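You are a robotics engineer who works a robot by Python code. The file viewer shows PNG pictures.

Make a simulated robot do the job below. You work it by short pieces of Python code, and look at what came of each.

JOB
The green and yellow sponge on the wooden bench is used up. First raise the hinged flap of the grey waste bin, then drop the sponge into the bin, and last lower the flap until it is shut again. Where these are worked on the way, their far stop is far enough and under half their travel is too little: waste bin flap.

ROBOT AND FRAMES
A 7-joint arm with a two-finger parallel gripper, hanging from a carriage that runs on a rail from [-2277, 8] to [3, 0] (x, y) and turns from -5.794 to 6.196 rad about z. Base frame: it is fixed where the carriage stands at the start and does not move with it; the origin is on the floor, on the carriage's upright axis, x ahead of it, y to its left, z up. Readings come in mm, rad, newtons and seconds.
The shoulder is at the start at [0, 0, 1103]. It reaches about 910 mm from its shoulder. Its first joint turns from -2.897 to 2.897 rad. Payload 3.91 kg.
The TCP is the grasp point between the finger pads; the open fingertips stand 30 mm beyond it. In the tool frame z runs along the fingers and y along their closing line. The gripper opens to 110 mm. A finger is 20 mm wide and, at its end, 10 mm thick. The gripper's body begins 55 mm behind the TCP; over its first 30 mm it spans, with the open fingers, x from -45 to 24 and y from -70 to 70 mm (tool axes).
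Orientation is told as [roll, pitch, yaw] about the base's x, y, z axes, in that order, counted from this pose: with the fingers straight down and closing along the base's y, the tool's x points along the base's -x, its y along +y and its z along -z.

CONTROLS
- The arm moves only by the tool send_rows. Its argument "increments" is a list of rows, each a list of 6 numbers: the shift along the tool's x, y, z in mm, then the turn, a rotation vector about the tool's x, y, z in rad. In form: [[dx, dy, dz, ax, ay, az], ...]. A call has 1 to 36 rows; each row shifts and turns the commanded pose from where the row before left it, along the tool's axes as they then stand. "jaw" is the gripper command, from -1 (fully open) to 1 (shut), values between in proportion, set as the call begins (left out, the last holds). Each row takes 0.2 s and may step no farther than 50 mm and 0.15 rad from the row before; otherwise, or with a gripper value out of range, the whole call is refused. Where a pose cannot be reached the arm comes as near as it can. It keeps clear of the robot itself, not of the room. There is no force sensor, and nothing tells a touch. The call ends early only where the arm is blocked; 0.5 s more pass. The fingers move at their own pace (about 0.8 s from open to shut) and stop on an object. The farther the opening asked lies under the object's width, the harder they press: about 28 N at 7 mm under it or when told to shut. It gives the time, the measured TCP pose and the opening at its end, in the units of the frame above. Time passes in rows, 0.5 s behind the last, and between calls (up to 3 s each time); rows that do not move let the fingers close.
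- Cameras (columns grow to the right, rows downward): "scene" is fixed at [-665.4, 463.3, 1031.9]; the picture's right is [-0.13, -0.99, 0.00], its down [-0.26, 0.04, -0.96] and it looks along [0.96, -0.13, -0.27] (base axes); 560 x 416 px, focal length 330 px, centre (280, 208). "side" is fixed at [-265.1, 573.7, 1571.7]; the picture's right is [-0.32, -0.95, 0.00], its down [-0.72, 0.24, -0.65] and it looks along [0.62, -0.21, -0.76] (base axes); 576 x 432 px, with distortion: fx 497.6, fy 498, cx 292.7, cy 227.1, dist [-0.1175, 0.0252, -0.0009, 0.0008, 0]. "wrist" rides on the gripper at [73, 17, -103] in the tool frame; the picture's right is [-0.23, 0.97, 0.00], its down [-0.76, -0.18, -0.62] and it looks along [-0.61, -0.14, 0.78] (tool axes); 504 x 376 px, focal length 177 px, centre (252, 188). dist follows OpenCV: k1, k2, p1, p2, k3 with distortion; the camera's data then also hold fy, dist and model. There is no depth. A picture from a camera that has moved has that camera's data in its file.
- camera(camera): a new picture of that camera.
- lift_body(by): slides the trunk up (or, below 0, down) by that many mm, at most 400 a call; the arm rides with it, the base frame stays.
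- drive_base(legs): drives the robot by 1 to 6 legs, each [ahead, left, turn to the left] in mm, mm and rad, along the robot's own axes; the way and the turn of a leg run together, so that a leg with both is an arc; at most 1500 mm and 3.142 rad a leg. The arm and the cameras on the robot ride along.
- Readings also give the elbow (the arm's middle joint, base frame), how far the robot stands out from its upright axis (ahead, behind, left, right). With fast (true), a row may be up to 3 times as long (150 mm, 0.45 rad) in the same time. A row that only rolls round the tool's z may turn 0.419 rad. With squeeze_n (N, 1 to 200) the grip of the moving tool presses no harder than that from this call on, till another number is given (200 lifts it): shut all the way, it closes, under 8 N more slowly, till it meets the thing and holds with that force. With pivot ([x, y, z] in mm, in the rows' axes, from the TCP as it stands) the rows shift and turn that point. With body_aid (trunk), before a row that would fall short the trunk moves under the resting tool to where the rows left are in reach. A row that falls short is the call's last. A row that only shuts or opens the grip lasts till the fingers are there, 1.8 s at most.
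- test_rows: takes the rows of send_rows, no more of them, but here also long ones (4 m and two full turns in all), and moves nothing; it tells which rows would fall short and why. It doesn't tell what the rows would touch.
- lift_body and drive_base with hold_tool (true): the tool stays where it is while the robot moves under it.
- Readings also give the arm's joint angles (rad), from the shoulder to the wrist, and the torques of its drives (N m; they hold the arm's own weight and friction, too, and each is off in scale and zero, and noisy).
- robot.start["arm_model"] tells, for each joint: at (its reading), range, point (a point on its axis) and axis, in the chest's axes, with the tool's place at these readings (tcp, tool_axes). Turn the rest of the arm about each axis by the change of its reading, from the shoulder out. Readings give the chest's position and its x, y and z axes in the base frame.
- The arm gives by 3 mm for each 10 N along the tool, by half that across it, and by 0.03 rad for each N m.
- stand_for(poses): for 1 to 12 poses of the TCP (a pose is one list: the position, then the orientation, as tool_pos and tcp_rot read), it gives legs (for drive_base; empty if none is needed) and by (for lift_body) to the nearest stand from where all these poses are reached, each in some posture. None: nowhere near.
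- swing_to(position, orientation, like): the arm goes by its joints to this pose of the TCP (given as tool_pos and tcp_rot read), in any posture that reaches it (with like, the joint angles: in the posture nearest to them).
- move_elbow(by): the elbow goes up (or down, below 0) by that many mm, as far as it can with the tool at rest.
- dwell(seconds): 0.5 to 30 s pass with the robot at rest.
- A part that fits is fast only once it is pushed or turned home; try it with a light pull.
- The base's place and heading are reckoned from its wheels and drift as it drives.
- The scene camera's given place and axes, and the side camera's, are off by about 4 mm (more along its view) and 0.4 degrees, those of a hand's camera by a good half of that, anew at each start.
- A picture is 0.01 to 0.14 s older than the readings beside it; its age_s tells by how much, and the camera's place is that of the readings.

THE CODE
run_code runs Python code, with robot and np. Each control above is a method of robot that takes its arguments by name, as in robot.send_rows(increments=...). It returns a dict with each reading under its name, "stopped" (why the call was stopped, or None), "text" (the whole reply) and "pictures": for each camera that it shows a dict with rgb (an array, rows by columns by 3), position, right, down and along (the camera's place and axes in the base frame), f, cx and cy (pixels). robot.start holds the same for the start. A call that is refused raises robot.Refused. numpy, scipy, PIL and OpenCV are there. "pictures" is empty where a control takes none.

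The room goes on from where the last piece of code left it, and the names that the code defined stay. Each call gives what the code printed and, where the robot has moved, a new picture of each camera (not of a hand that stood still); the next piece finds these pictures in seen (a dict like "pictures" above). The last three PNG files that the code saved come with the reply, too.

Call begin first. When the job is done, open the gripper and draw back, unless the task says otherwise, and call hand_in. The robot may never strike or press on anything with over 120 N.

Request:
begin()

```text
The code runs in /workdir/runs/start0.
t: 0.0
tool_pos: [221.1, 488.5, 1125.0]
tcp_rot: [0.0, -0.002, -0.001]
finger_gap: 109.8
joint angles: [-0.459, 1.744, -1.148, 1.412, 1.688, -2.011, 1.934]
joint torques: [-2.82, 22.73, 12.83, -0.17, 0.14, 0.29, 0.02]
elbow: [298.5, 187.1, 1180.1]
trunk travel left (down, up): [-25.0, 555.0]
robot x, y, heading: [1.1, -1.6, -0.0]
stands out: [364.0, 95.0, 558.0, 95.0]
chest position: [0.7, -0.5, 1102.0]
chest axes: [[1.0, 0.0, 0.0], [0.0, 1.0, 0.0], [0.0, 0.0, 1.0]]
at 0 s; pictures: scene, wrist, side
```

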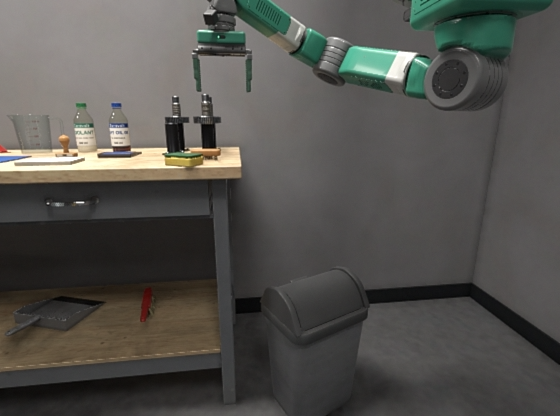

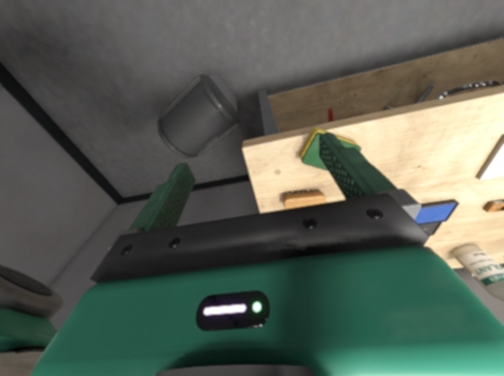

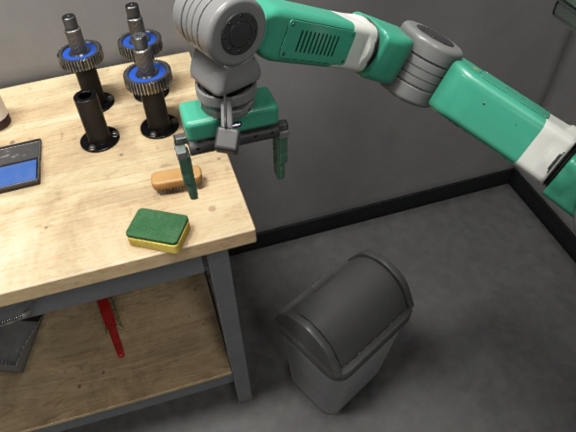

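```python
import cv2, json
from PIL import Image
print(robot.start.keys())
for k,v in robot.start.items():
    if k not in('pictures',): print(k, v)
P=robot.start['pictures']
for k,p in P.items():
    print(k,{a:b for a,b in p.items() if a!='rgb'})
def crop(p,x0,y0,x1,y1,s,name):
    im=p['rgb'][y0:y1,x0:x1]
    im=cv2.resize(im,None,fx=s,fy=s,interpolation=cv2.INTER_CUBIC)
    Image.fromarray(im).save(name)
crop(P['scene'],240,250,390,416,6,'a.png')
crop(P['side'],260,235,430,425,5,'b.png')
crop(P['wrist'],140,55,260,175,7,'c.png')
```

```text
dict_keys(['stopped', 'text', 't', 'tool_pos', 'tcp_rot', 'finger_gap', 'joint angles', 'joint torques', 'elbow', 'trunk travel left (down, up)', 'robot x, y, heading', 'stands out', 'chest position', 'chest axes', 'pictures', 'arm_model'])
stopped None
text t: 0.0
tool_pos: [221.1, 488.5, 1125.0]
tcp_rot: [0.0, -0.002, -0.001]
finger_gap: 109.8
joint angles: [-0.459, 1.744, -1.148, 1.412, 1.688, -2.011, 1.934]
joint torques: [-2.82, 22.73, 12.83, -0.17, 0.14, 0.29, 0.02]
elbow: [298.5, 187.1, 1180.1]
trunk travel left (down, up): [-25.0, 555.0]
robot x, y, heading: [1.1, -1.6, -0.0]
stands out: [364.0, 95.0, 558.0, 95.0]
chest position: [0.7, -0.5, 1102.0]
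chest axes: [[1.0, 0.0, 0.0], [0.0, 1.0, 0.0], [0.0, 0.0, 1.0]]
t 0.0
tool_pos [221.1, 488.5, 1125.0]
tcp_rot [0.0, -0.002, -0.001]
finger_gap 109.8
joint angles [-0.459, 1.744, -1.148, 1.412, 1.688, -2.011, 1.934]
joint torques [-2.82, 22.73, 12.83, -0.17, 0.14, 0.29, 0.02]
elbow [298.5, 187.1, 1180.1]
trunk travel left (down, up) [-25.0, 555.0]
robot x, y, heading [1.1, -1.6, -0.0]
stands out [364.0, 95.0, 558.0, 95.0]
chest position [0.7, -0.5, 1102.0]
chest axes [[1.0, 0.0, 0.0], [0.0, 1.0, 0.0], [0.0, 0.0, 1.0]]
arm_model {'at': [-0.45902, 1.74358, -1.1493, 1.41197, 1.68808, -2.0101, 1.93435], 'range': [[-2.86234, 2.86234], [-1.15192, 2.16421], [-2.56563, 2.56563], [0.03491, 2.56563], [-2.86234, 2.86234], [-2.00713, 2.00713], [-3.00197, 3.00197]], 'point': [[0.0, 0.0, 102.8], [0.0, 0.0, 0.0], [94.2, 46.6, 18.4], [296.5, 184.8, 76.3], [296.5, 289.5, 127.1], [221.1, 487.6, 226.7], [221.1, 487.6, 156.7]], 'axis': [[0.0, 0.0, -1.0], [0.4431, -0.8965, 0.0], [0.8831, 0.4365, 0.1719], [0.0407, -0.4363, 0.8989], [-0.3219, 0.8459, 0.4252], [0.9346, 0.3556, 0.0001], [0.0001, 0.0, -1.0]], 'slides': [False, False, False, False, False, False, False], 'tcp': [221.2, 487.6, 21.7], 'tool_axes': [[-1.0, 0.0, -0.0001], [0.0, 1.0, 0.0], [0.0001, 0.0, -1.0]]}
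scene {'position': array([-665.4,  463.3, 1031.9]), 'right': array([-0.1317, -0.9913,  0.    ]), 'down': array([-0.2634,  0.035 , -0.9641]), 'along': array([ 0.9557, -0.127 , -0.2657]), 'f': 329.8, 'cx': 280.0, 'cy': 208.0, 'age_s': 0.116}
wrist {'position': array([ 146.6,  504.1, 1227.9]), 'right': array([2.269e-01, 9.739e-01, 2.000e-04]), 'down': array([ 0.7621, -0.1776,  0.6228]), 'along': array([ 0.6066, -0.1411, -0.7824]), 'f': 177.3, 'cx': 252.0, 'cy': 188.0, 'age_s': 0.115}
side {'position': array([-265.1,  573.7, 1571.7]), 'right': array([-0.318 , -0.9481,  0.    ]), 'down': array([-0.7182,  0.2409, -0.6528]), 'along': array([ 0.6189, -0.2076, -0.7576]), 'f': 497.6, 'cx': 292.7, 'cy': 227.1, 'fy': 498.0, 'dist': array([-0.1175,  0.0252, -0.0009,  0.0008,  0.    ]), 'model': 'radial', 'age_s': 0.123}
at 0 s; pictures: a.png, b.png, c.png
```

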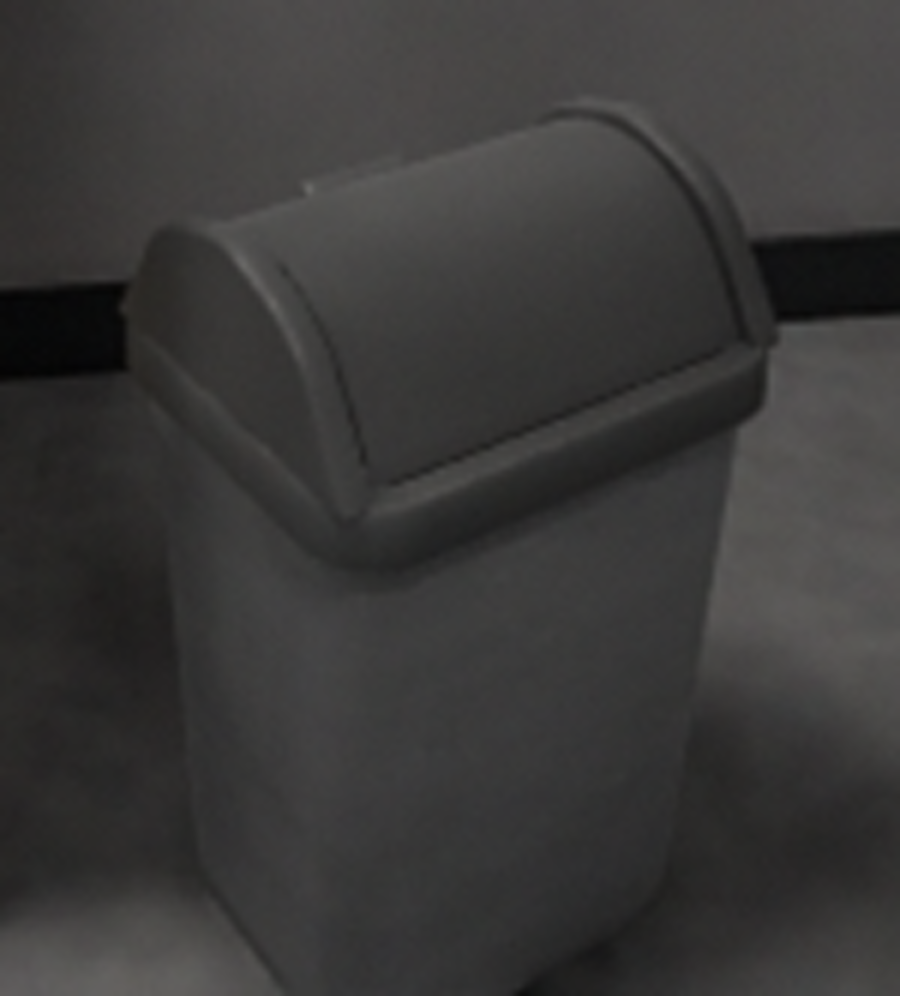

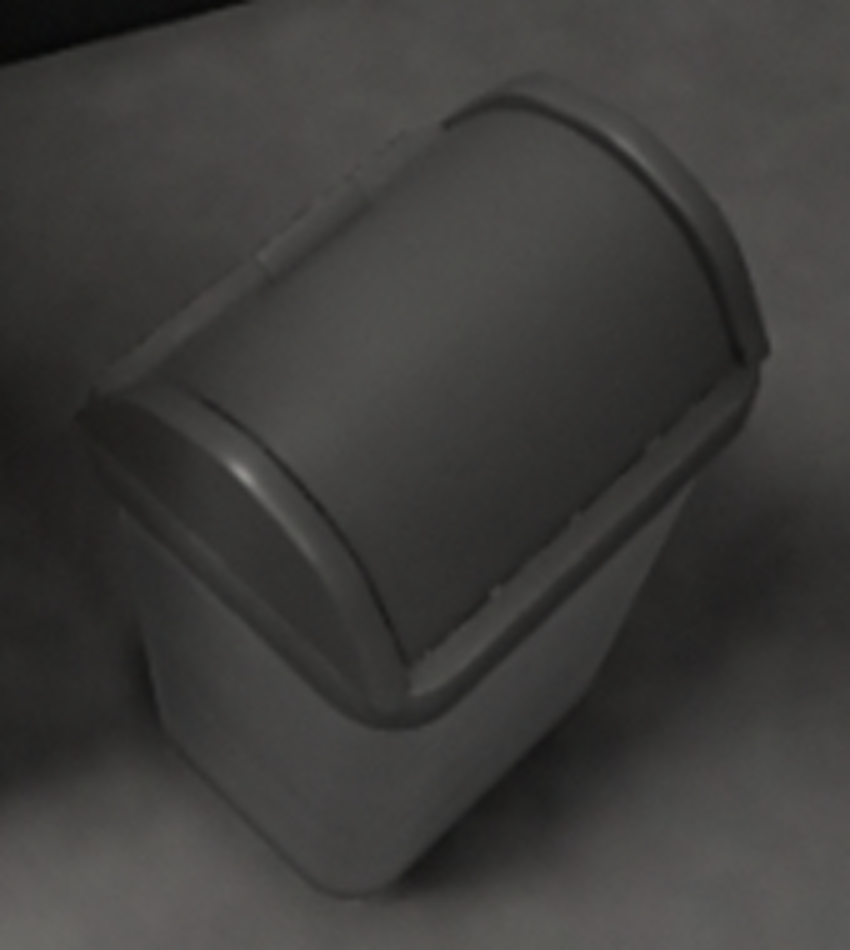

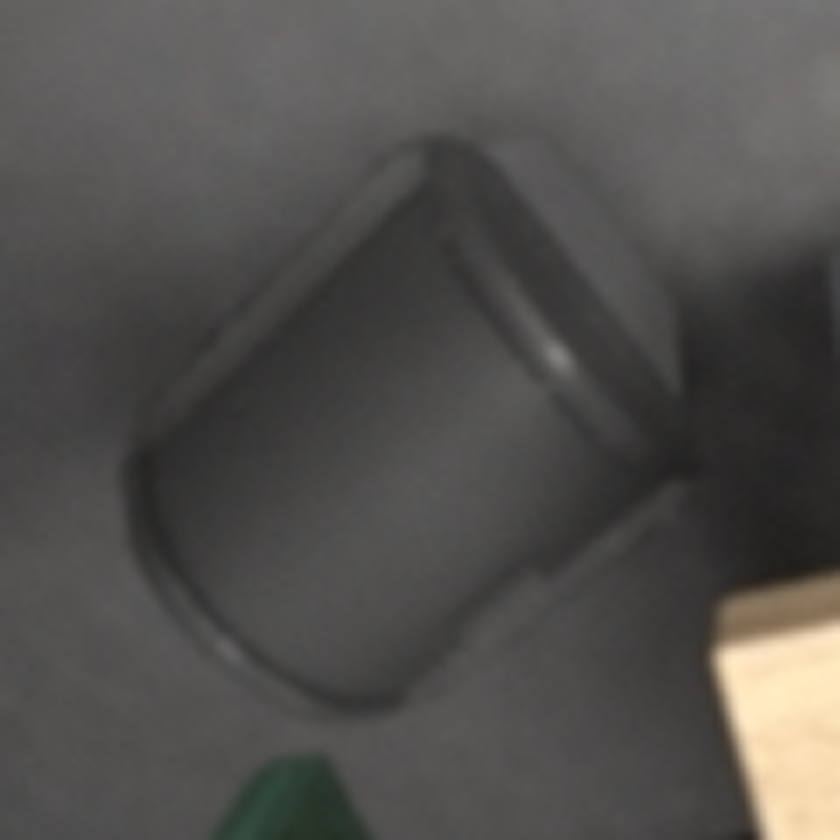

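```python
from scipy.spatial.transform import Rotation as Rot
def ray(p,u,v):
    fx=p['f']; fy=p.get('fy',fx)
    if 'dist' in p:
        K=np.array([[fx,0,p['cx']],[0,fy,p['cy']],[0,0,1]])
        x,y=cv2.undistortPoints(np.array([[[u,v]]],float),K,np.array(p['dist'],float))[0,0]
    else:
        x=(u-p['cx'])/fx;y=(v-p['cy'])/fy
    d=np.array(p['along'])+x*np.array(p['right'])+y*np.array(p['down'])
    return np.array(p['position'],float),d/np.linalg.norm(d)
def proj(p,X):
    X=np.atleast_2d(np.array(X,float))-np.array(p['position'])
    c=np.stack([X@p['right'],X@p['down'],X@p['along']],1)
    fx=p['f']; fy=p.get('fy',fx)
    K=np.array([[fx,0,p['cx']],[0,fy,p['cy']],[0,0,1]])
    d=np.array(p.get('dist',[0,0,0,0,0]),float)
    return cv2.projectPoints(c,np.zeros(3),np.zeros(3),K,d)[0][:,0]
def tri(*obs):
    A=np.zeros((3,3));b=np.zeros(3);rs=[]
    for p,u,v in obs:
        o,d=ray(p,u,v);M=np.eye(3)-np.outer(d,d);A+=M;b+=M@o;rs.append((o,M))
    X=np.linalg.solve(A,b)
    return X.round(1),[round(float(np.linalg.norm(M@(X-o))),1) for o,M in rs]
def onz(p,u,v,z):
    o,d=ray(p,u,v);return (o+d*(z-o[2])/d[2]).round(1)
sc=lambda x,y:(P['scene'],240+(x+.5)/6-.5,250+(y+.5)/6-.5)
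sd=lambda x,y:(P['side'],260+(x+.5)/5-.5,235+(y+.5)/5-.5)
wr=lambda x,y:(P['wrist'],140+(x+.5)/7-.5,55+(y+.5)/7-.5)
print('near-left flap corner',tri(sc(385,487),sd(412,668)))
print('near-right',tri(sc(770,343),sd(768,352)))
print('far-left',tri(sc(122,310),sd(78,415),wr(697,470)))
print('tab left',tri(sc(305,187),sd(255,255),wr(535,568)))
print('tab right',tri(sc(402,157),sd(355,178),wr(455,640)))
print('apex left',tri(sc(205,225),sd(215,435)))
print('apex right',tri(sc(600,100),sd(600,105)))
crop(P['scene'],140,130,250,190,8,'a.png')
crop(P['side'],110,150,270,270,6,'b.png')
crop(P['wrist'],230,100,390,230,6,'c.png')
```

```text
near-left flap corner (array([214.8, 275.3, 382.9]), [4.5, 4.5])
near-right (array([328.4,  15.2, 377.1]), [1.4, 1.4])
far-left (array([402.9, 392.4, 387.8]), [3.5, 7.8, 9.4])
tab left (array([423.7, 281. , 453.2]), [4.0, 12.9, 10.2])
tab right (array([457.6, 211.4, 451.5]), [3.7, 10.8, 9.6])
apex left (array([321. , 352.2, 484.5]), [1.1, 1.1])
apex right (array([448.9,  83.6, 483.7]), [2.2, 2.2])
at 0 s; pictures: a.png, b.png, c.png
```

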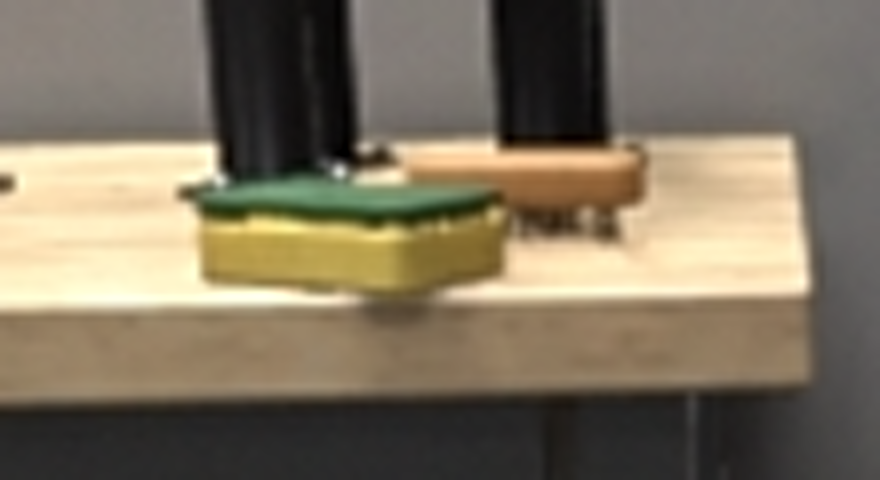

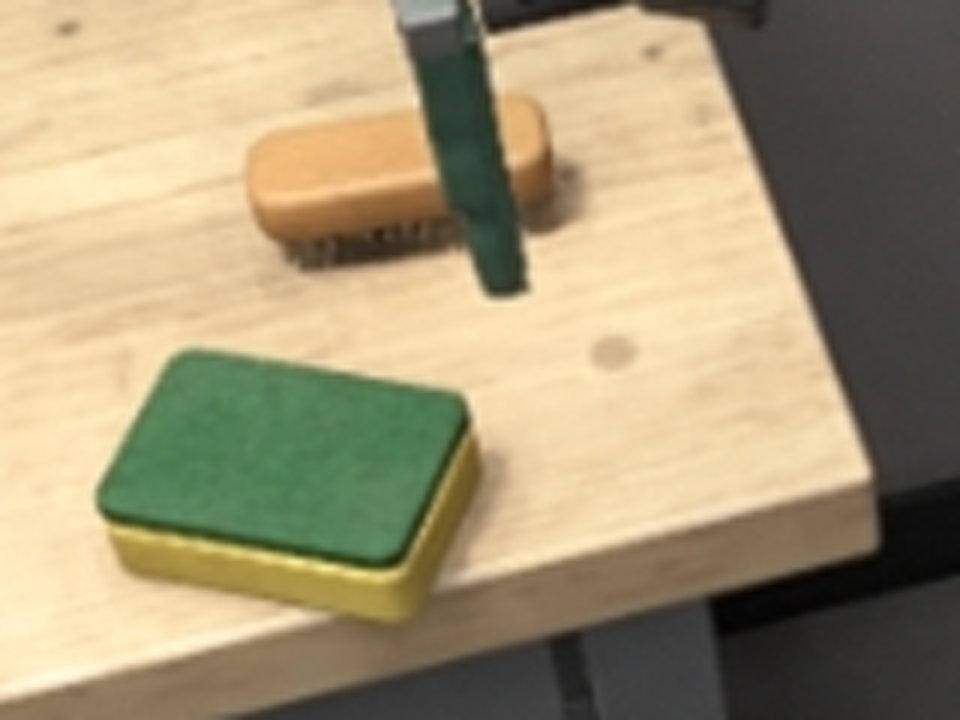

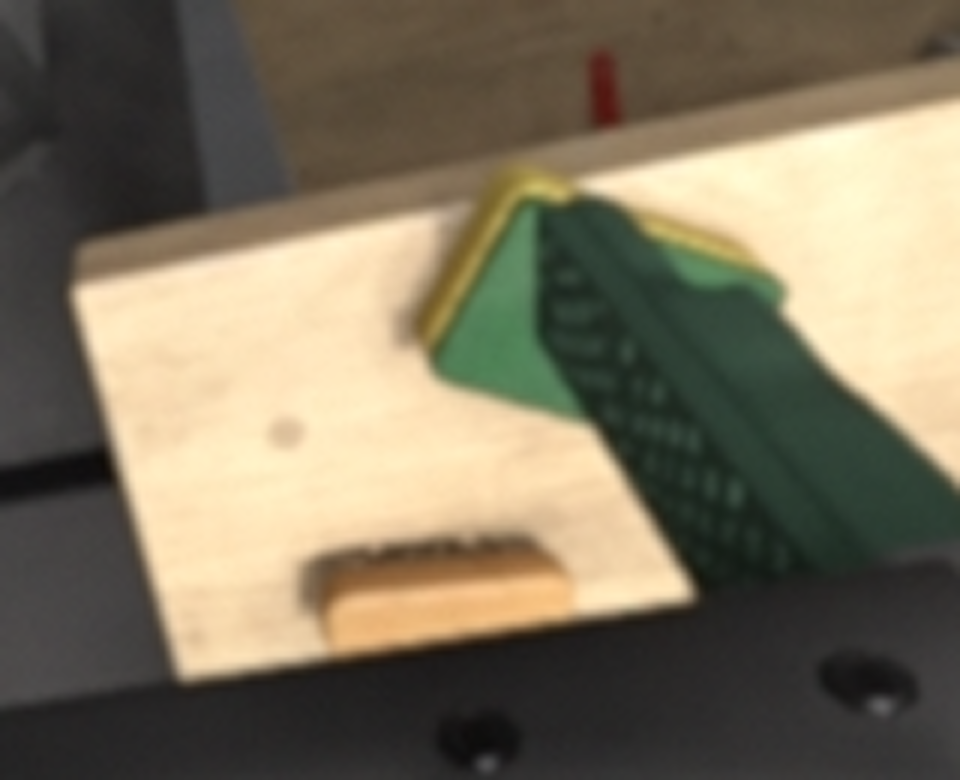

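```python
sc2=lambda x,y:(P['scene'],140+(x+.5)/8-.5,130+(y+.5)/8-.5)
sd2=lambda x,y:(P['side'],110+(x+.5)/6-.5,150+(y+.5)/6-.5)
wr2=lambda x,y:(P['wrist'],230+(x+.5)/6-.5,100+(y+.5)/6-.5)
print('bench corner',tri(sc2(810,292),sd2(872,475),wr2(73,290)))
print('sponge near right top',tri(sc2(405,212),sd2(395,556),wr2(525,200)))
print('sponge far right top',tri(sc2(503,192),sd2(468,402),wr2(432,368)))
print('sponge near left top',tri(sc2(198,200),sd2(100,503),wr2(785,295)))
print('bench far corner',tri(sc2(795,137),(P['side'],190,52)))
R0=np.diag([-1.,1,-1])
def rpy2R(r): return Rot.from_euler('xyz',r).as_matrix()@R0
def R2rpy(R): return Rot.from_matrix(R@R0).as_euler('xyz')
last=robot.start
def pose(r=None):
    r=r or last
    return np.array(r['tool_pos'],float),rpy2R(r['tcp_rot'])
def rows_to(p0,Ra,p1,Rb,step=40,astep=0.12):
    rv=Rot.from_matrix(Ra.T@Rb).as_rotvec()
    n=max(1,int(np.ceil(max(np.linalg.norm(p1-p0)/step,np.linalg.norm(rv)/astep))))
    rows=[];R=Ra
    for i in range(n):
        rows.append(list(R.T@((p1-p0)/n))+list(rv/n));R=R@Rot.from_rotvec(rv/n).as_matrix()
    return [[float(x) for x in r] for r in rows]
def path(wps,step=40,astep=0.12):
    p,R=pose();rows=[]
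    for q,S in wps:
        q=np.array(q,float);S=R if S is None else S
        rows+=rows_to(p,R,q,S,step,astep);p,R=q,S
    return rows
def show(r):
    print({k:r.get(k) for k in('t','stopped','tool_pos','tcp_rot','finger_gap','joint angles','joint torques','elbow','chest position')})
def go(wps,step=40,astep=0.12,**kw):
    global last
    rows=path(wps,step,astep)
    for i in range(0,len(rows),36):
        last=robot.send_rows(increments=rows[i:i+36],**kw)
        if last['stopped']: print(last['text']);break
    show(last);return last
def test(wps,step=40,astep=0.12):
    print(robot.test_rows(increments=path(wps,step,astep)[:36])['text'])
YAW=np.radians(25.5)
test([([330,240,1100],rpy2R([0,0,YAW])),([360,200,800],rpy2R([0,0,YAW]))])
```

```text
bench corner (array([301.2, 450.5, 895.3]), [1.1, 4.7, 4.1])
sponge near right top (array([289.2, 591. , 926.8]), [0.7, 4.2, 3.7])
sponge far right top (array([338.7, 561.2, 928.1]), [0.1, 3.7, 3.7])
sponge near left top (array([337.9, 669.8, 925.9]), [0.8, 2.9, 3.4])
bench far corner (array([956. , 449.5, 894.2]), [2.2, 2.2])
every row is in reach
at 0 s; pictures: scene, wrist, side
```

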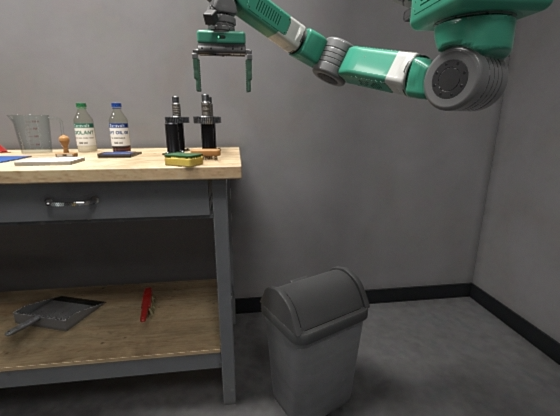

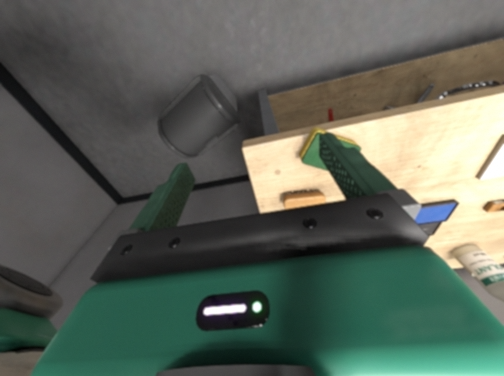

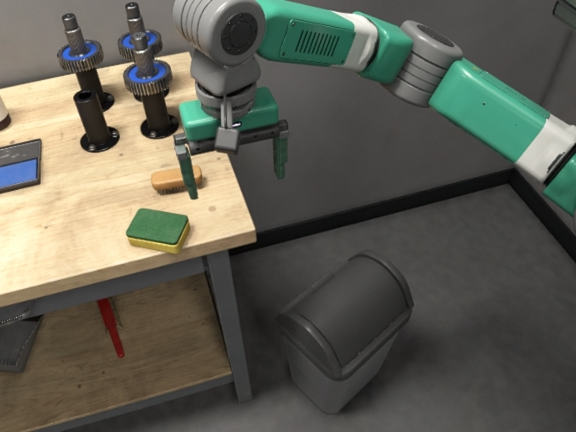

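```python
RB=rpy2R([0,0,YAW])
go([([420,250,1110],RB)])
go([([470,230,850],RB)])
```

```text
{'t': 2.1, 'stopped': None, 'tool_pos': [422.3, 246.8, 1112.7], 'tcp_rot': [-0.002, 0.0, 0.447], 'finger_gap': 109.8, 'joint angles': [0.314, 1.85, -1.264, 1.634, 1.881, -1.848, 0.958], 'joint torques': [-1.97, 20.15, 13.03, -2.03, 0.09, 0.3, 0.05], 'elbow': [334.4, -71.3, 1210.6], 'chest position': [0.7, -0.4, 1102.4]}
{'t': 4.0, 'stopped': None, 'tool_pos': [466.8, 230.9, 845.8], 'tcp_rot': [0.0, 0.0, 0.447], 'finger_gap': 109.8, 'joint angles': [0.368, 1.494, -1.646, 1.681, 1.487, -1.503, 0.869], 'joint torques': [-1.86, 21.21, 14.3, 0.69, 0.0, 0.31, 0.1], 'elbow': [345.7, -91.4, 1075.1], 'chest position': [-0.0, 0.5, 1107.3]}
at 4 s; pictures: scene, wrist, side
```

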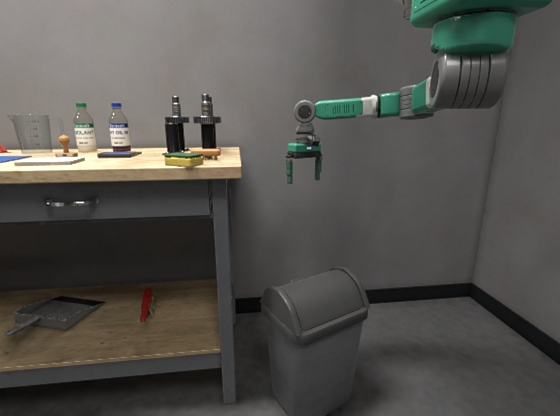

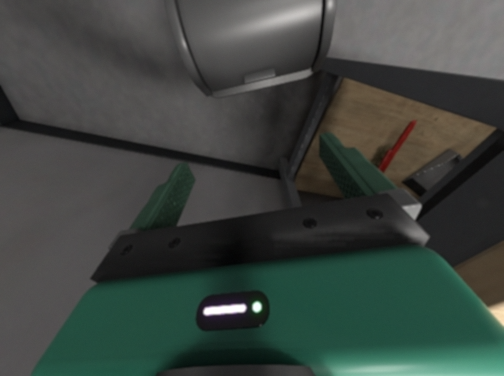

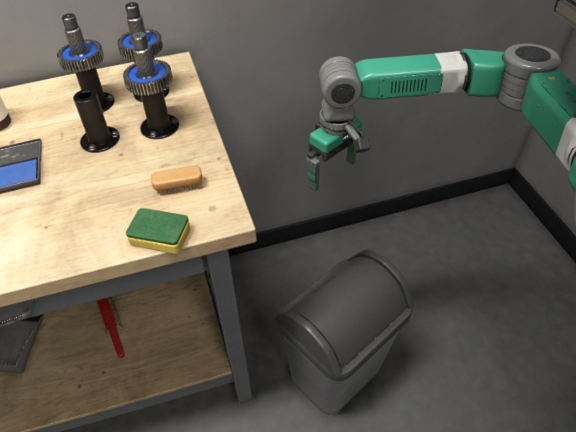

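```python
W=[dict(seen['wrist'])]
crop(seen['wrist'],160,0,350,120,5,'a.png')
test([([470,250,640],rpy2R([0,0.35,YAW]))])
go([([470,250,640],rpy2R([0,0.35,YAW]))])
W.append(robot.camera(camera='wrist')['pictures']['wrist'])
crop(W[-1],100,0,420,220,3,'b.png')
```

```text
every row is in reach
{'t': 5.7, 'stopped': None, 'tool_pos': [470.8, 252.2, 640.5], 'tcp_rot': [0.004, 0.354, 0.442], 'finger_gap': 109.8, 'joint angles': [-0.012, 1.185, -1.759, 0.887, 1.553, -1.497, 0.492], 'joint torques': [-2.3, 24.84, 9.18, 0.8, 0.35, 0.02, 0.06], 'elbow': [327.8, 39.6, 966.5], 'chest position': [-0.2, -0.2, 1107.8]}
at 6 s; pictures: scene, wrist, side, a.png, b.png
```

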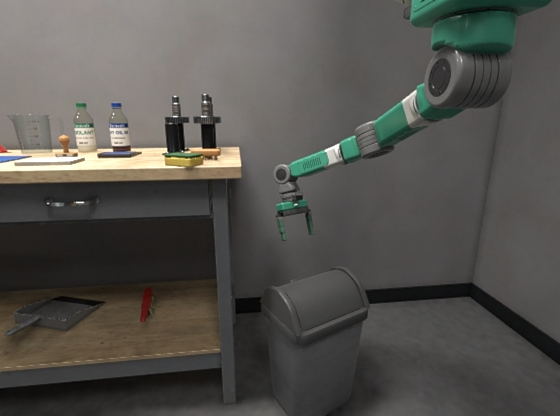

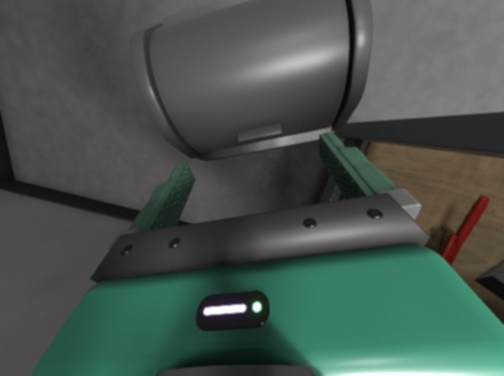

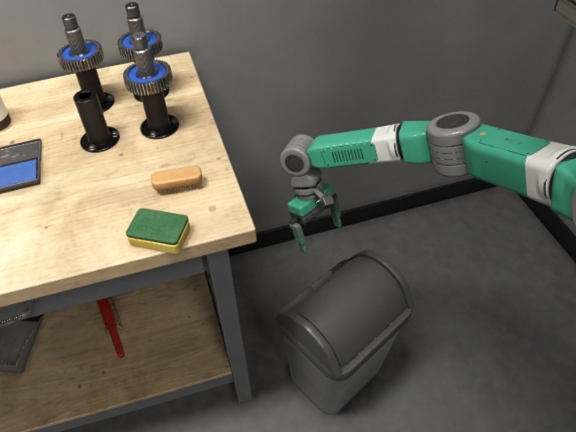

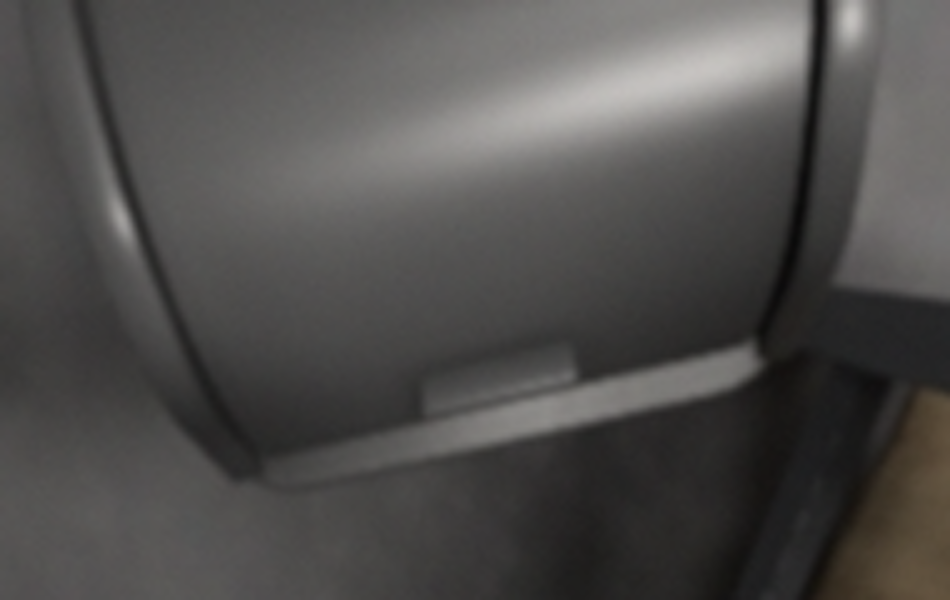

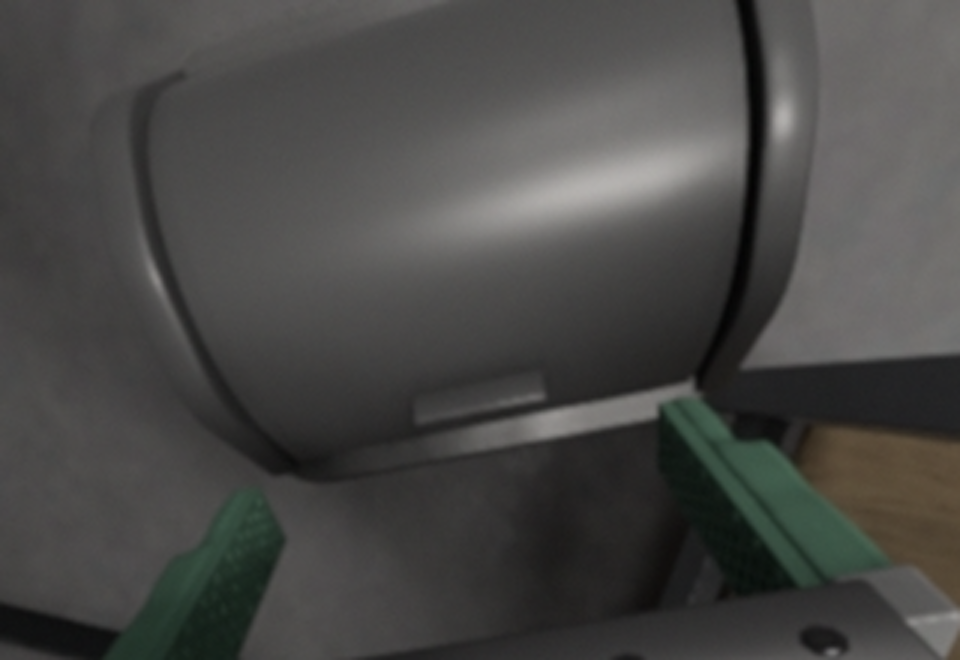

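```python
w0=lambda x,y:(W[0],160+(x+.5)/5-.5,0+(y+.5)/5-.5)
w1=lambda x,y:(W[1],100+(x+.5)/3-.5,0+(y+.5)/3-.5)
print('tab tip L',tri(w0(579,378),w1(546,398),sc(305,187)), tri(w0(579,378),w1(546,398)))
print('tab tip R',tri(w0(425,418),w1(417,425),sc(402,157)), tri(w0(425,418),w1(417,425)))
print('tab root L',tri(w0(572,342),w1(541,372)))
print('tab root R',tri(w0(421,377),w1(413,398)))
print('flap front L',tri(w0(755,340),w1(695,380)))
print('flap front R',tri(w0(262,458),w1(298,460)))
go([([440,190,600],rpy2R([0,0.2,YAW+np.pi/2]))])
W.append(robot.camera(camera='wrist')['pictures']['wrist'])
crop(W[-1],100,0,504,260,2.5,'b.png')
```

```text
tab tip L (array([432.6, 281. , 444.5]), [2.1, 1.8, 2.7]) (array([433.6, 284.3, 427.1]), [1.2, 1.2])
tab tip R (array([464.8, 212.1, 443.7]), [1.2, 1.2, 2.1]) (array([465.2, 213.1, 442.6]), [0.6, 0.6])
tab root L (array([420.2, 277.6, 420. ]), [0.8, 0.8])
tab root R (array([450.2, 207.4, 437. ]), [1.7, 1.7])
flap front L (array([400.2, 382.8, 366.8]), [0.7, 0.7])
flap front R (array([513.2, 127.2, 387.9]), [1.6, 1.6])
{'t': 9.0, 'stopped': None, 'tool_pos': [439.1, 188.5, 599.2], 'tcp_rot': [-0.003, 0.205, 2.019], 'finger_gap': 109.8, 'joint angles': [0.246, 1.283, -2.117, 1.477, 1.159, -1.189, -0.569], 'joint torques': [-2.93, 21.11, 11.52, 0.73, -0.04, 0.01, 0.07], 'elbow': [332.8, -51.4, 988.2], 'chest position': [0.1, 0.2, 1108.7]}
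at 9 s; pictures: scene, wrist, side, b.png
```

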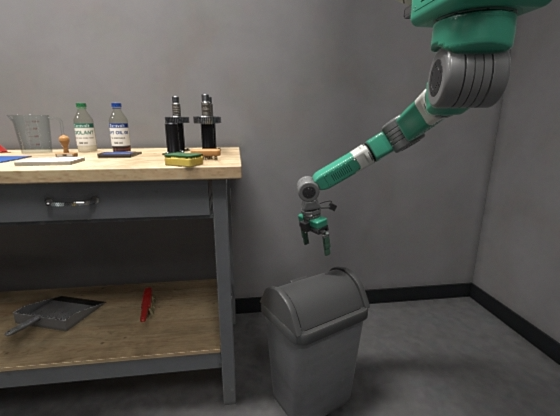

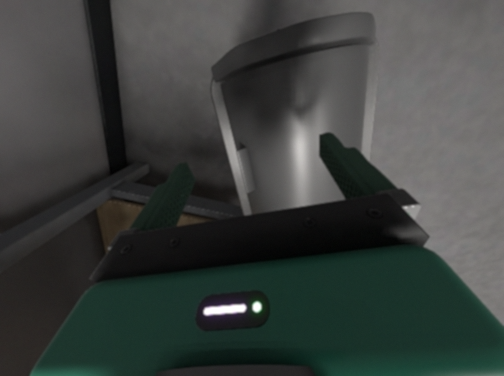

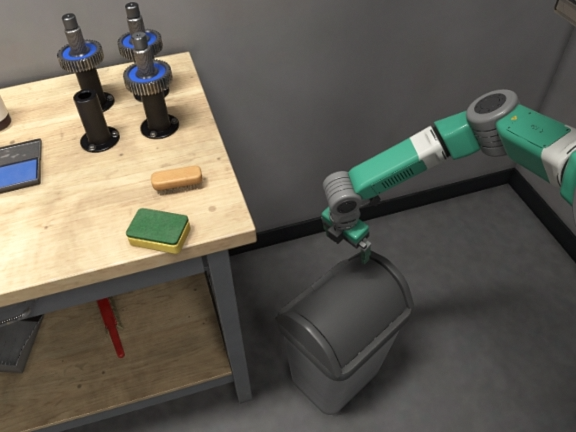

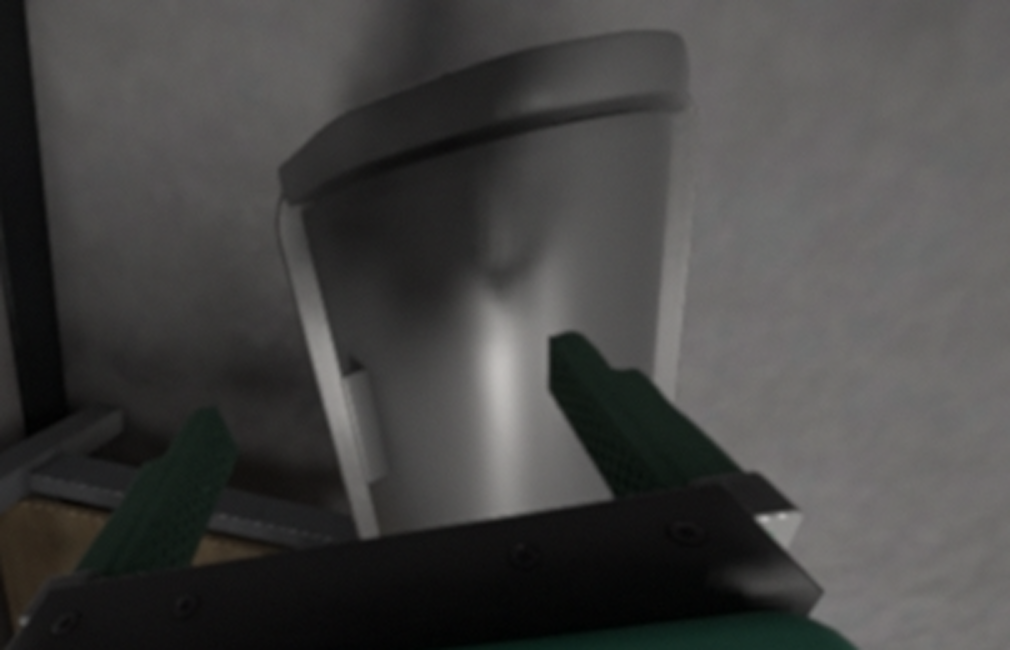

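```python
crop(W[-1],215,130,285,210,10,'a.png')
U=np.array([np.cos(YAW),np.sin(YAW),0]);Wv=np.array([-np.sin(YAW),np.cos(YAW),0]);Z=np.array([0,0,1.])
T=np.array([449,246.5,444.])
test([(T+40*U+110*Z,rpy2R([0,0.0,YAW+np.pi]))])
test([(T+50*U-60*Wv+80*Z,rpy2R([0,0.0,YAW+np.pi/2]))])
```

```text
every row is in reach
every row is in reach
at 9 s; pictures: scene, wrist, side, a.png
```

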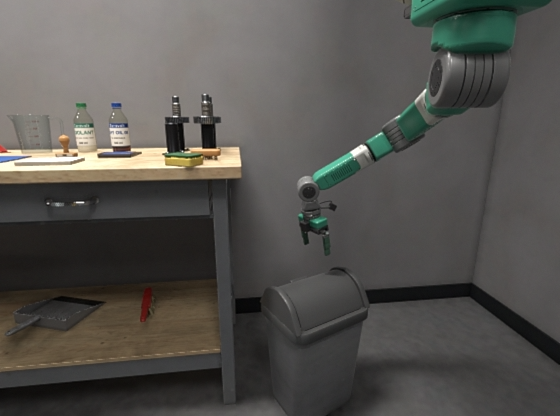

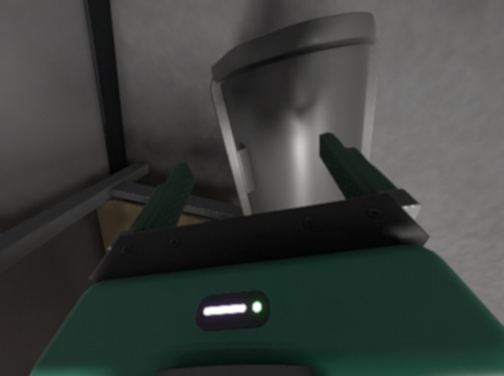

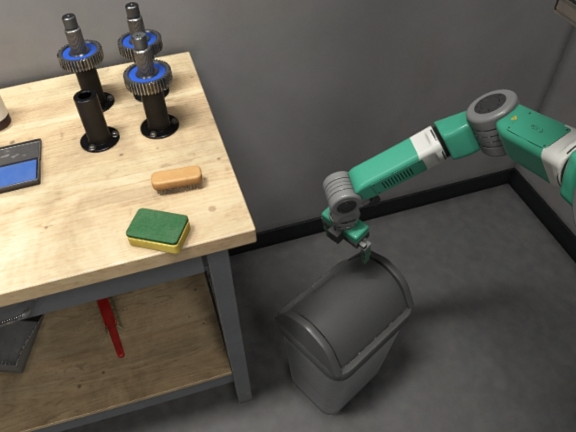

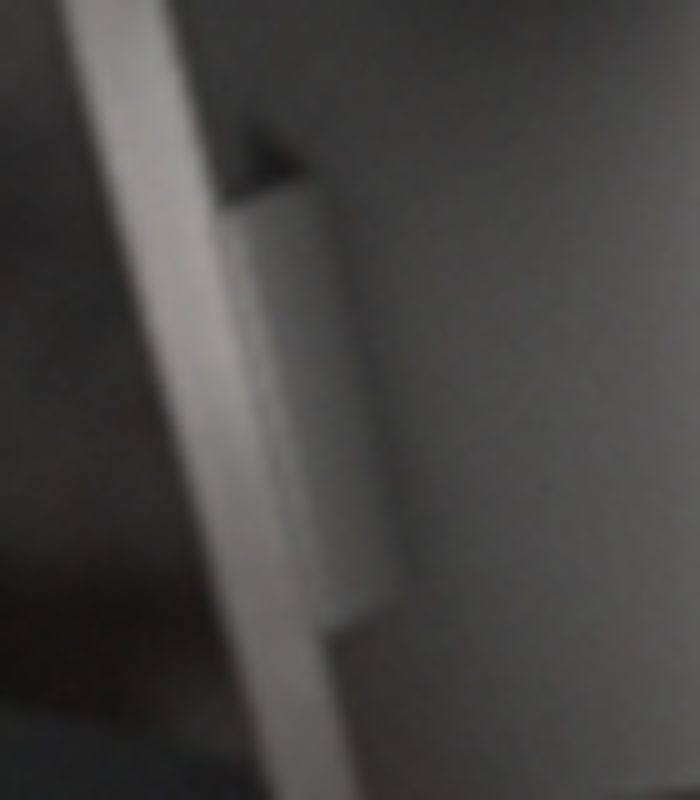

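```python
def snap():
    p=robot.camera(camera='wrist')['pictures']['wrist'];W.append(p);return p
def bright(p,x0,y0,x1,y1,s,name,g=0.7):
    im=p['rgb'][y0:y1,x0:x1].astype(np.float32)
    im=cv2.resize(im,None,fx=s,fy=s,interpolation=cv2.INTER_CUBIC)
    lo,hi=np.percentile(im,0.5),np.percentile(im,99.7)
    im=np.clip((im-lo)/(hi-lo),0,1)**g*255
    Image.fromarray(im.astype(np.uint8)).save(name)
go([(T+50*U-50*Wv+90*Z,rpy2R([0,0.0,YAW+np.pi/2]))])
p=snap();print(proj(p,T));c=proj(p,T)[0].astype(int)
bright(p,c[0]-60,c[1]-60,c[0]+60,c[1]+60,8,'a.png');C3=c-60
go([(T+30*U+100*Z,rpy2R([0,0.0,YAW+np.pi]))],astep=0.14)
p=snap();print(proj(p,T));c=proj(p,T)[0].astype(int)
bright(p,c[0]-70,c[1]-50,c[0]+70,c[1]+50,7,'b.png');C4=c-[70,50]
print(C3,C4)
```

```text
{'t': 10.2, 'stopped': None, 'tool_pos': [514.1, 224.7, 531.4], 'tcp_rot': [-0.001, -0.005, 2.013], 'finger_gap': 109.8, 'joint angles': [0.058, 1.091, -1.925, 0.841, 1.408, -1.002, -1.094], 'joint torques': [-2.74, 23.25, 9.31, 0.54, 0.18, 0.29, 0.06], 'elbow': [312.8, 16.7, 927.1], 'chest position': [-0.7, -0.1, 1103.9]}
[[300.20562391 161.58517538]]
{'t': 13.0, 'stopped': None, 'tool_pos': [478.5, 260.3, 547.3], 'tcp_rot': [0.002, 0.0, -2.693], 'finger_gap': 109.8, 'joint angles': [0.047, 1.159, -2.018, 1.023, 1.407, -0.993, -2.47], 'joint torques': [-2.53, 23.19, 10.54, 0.12, 0.14, 0.22, 0.03], 'elbow': [319.6, 19.7, 945.3], 'chest position': [-1.1, -0.2, 1103.5]}
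[[256.52256736 152.11983505]]
[240 101] [186 102]
at 13 s; pictures: scene, wrist, side, a.png, b.png
```

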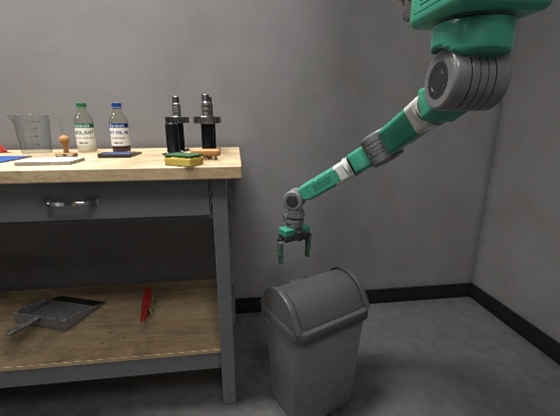

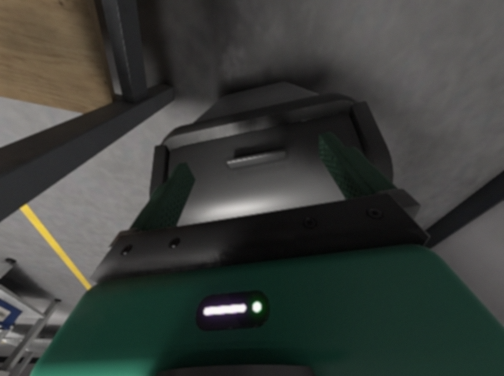

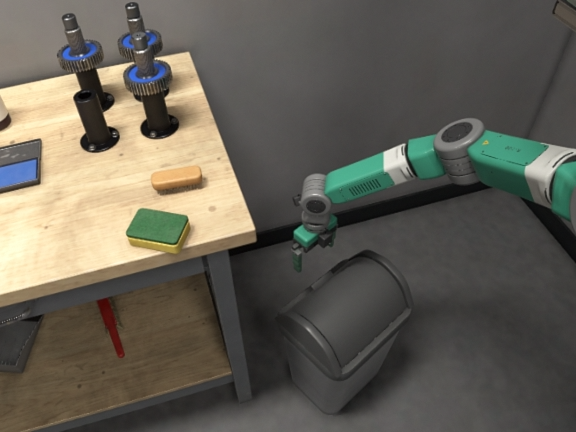

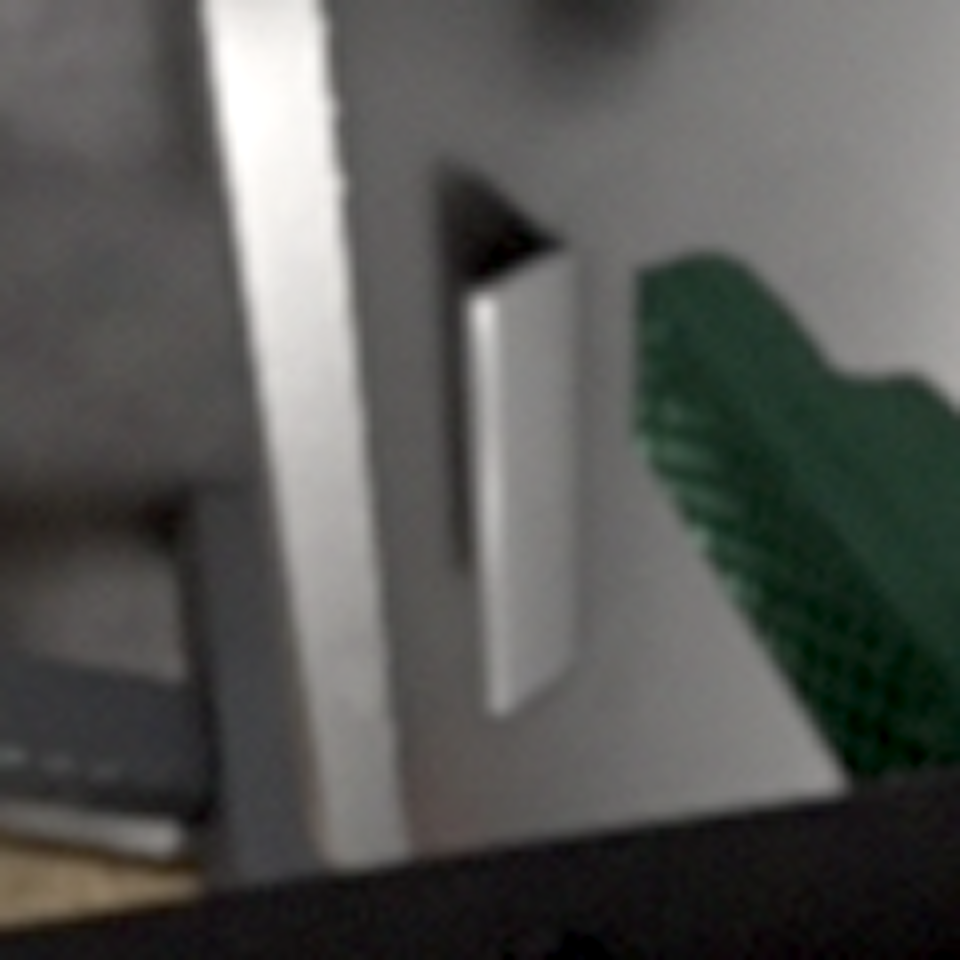

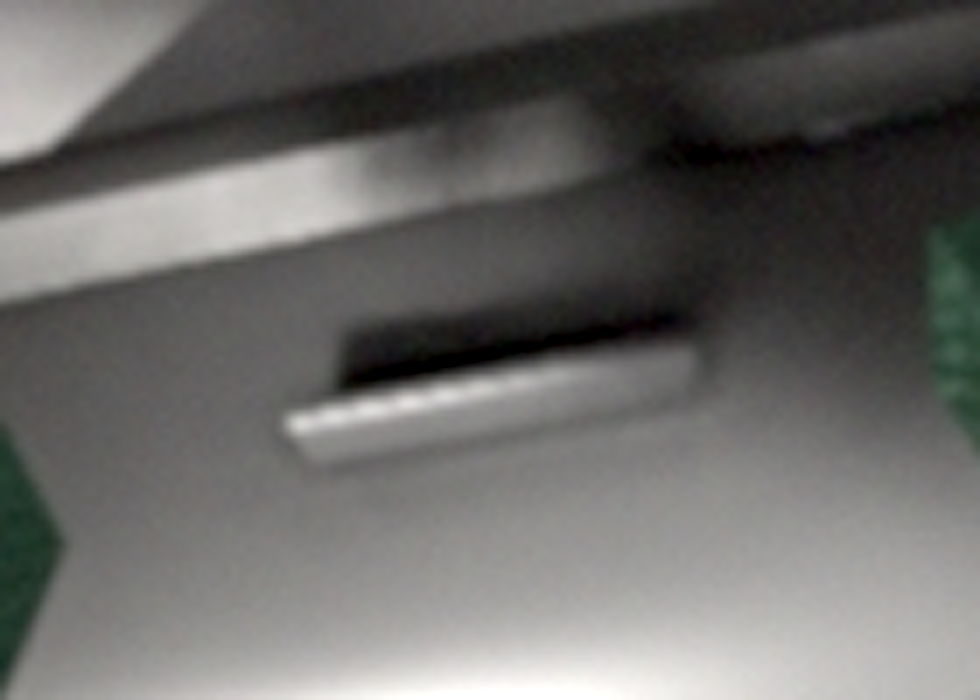

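```python
w2=lambda x,y:(W[2],215+(x+.5)/10-.5,130+(y+.5)/10-.5)
w3=lambda x,y:(W[3],C3[0]+(x+.5)/8-.5,C3[1]+(y+.5)/8-.5)
w4=lambda x,y:(W[4],C4[0]+(x+.5)/7-.5,C4[1]+(y+.5)/7-.5)
def B(X): X=np.array(X)-np.array([T[0],T[1],0]);return np.array([X@U,X@Wv,X[2]]).round(1)
def tb(n,*o):
    X,e=tri(*o);print(n,X,B(X),e);return X
tL=tb('tip L',w0(579,378),w1(546,398),w2(325,642),w3(492,718),w4(283,420))
tR=tb('tip R',w0(425,418),w1(417,425),w2(222,210),w3(472,297),w4(693,338))
rL=tb('root L',w0(572,342),w1(541,372),w2(405,598),w3(578,660),w4(318,470))
rR=tb('root R',w0(421,377),w1(413,398),w2(315,178),w3(570,248),w4(700,400))
bright(W[4],130,70,410,240,3.5,'a.png')
go([(T-100*U+150*Z,rpy2R([0,0.0,YAW+np.pi/2])),(T-190*U+130*Z,rpy2R([0,0.0,YAW]))],astep=0.14)
p=snap()
bright(p,90,20,420,240,3,'b.png')
```

```text
tip L [433.2 282.4 453.6] [  1.2  39.2 453.6] [2.4, 1.7, 1.4, 2.2, 0.6]
tip R [464.1 214.5 452.3] [-1.000e-01 -3.540e+01  4.523e+02] [1.5, 0.7, 0.8, 1.3, 0.7]
root L [420.3 275.1 445.8] [-13.6  38.2 445.8] [1.8, 1.3, 1.4, 2.0, 1.7]
root R [450.3 208.2 445.5] [-15.3 -35.1 445.5] [2.6, 1.0, 1.2, 2.0, 1.5]
{'t': 18.3, 'stopped': None, 'tool_pos': [274.6, 165.8, 572.5], 'tcp_rot': [0.0, -0.002, 0.439], 'finger_gap': 109.8, 'joint angles': [0.862, 0.801, -2.129, 1.948, 0.658, -1.47, 0.927], 'joint torques': [-2.53, 10.79, 9.15, 5.69, 0.19, 0.24, 0.03], 'elbow': [179.3, -163.5, 844.8], 'chest position': [-1.2, -0.1, 1103.2]}
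at 18 s; pictures: scene, wrist, side, a.png, b.png
```

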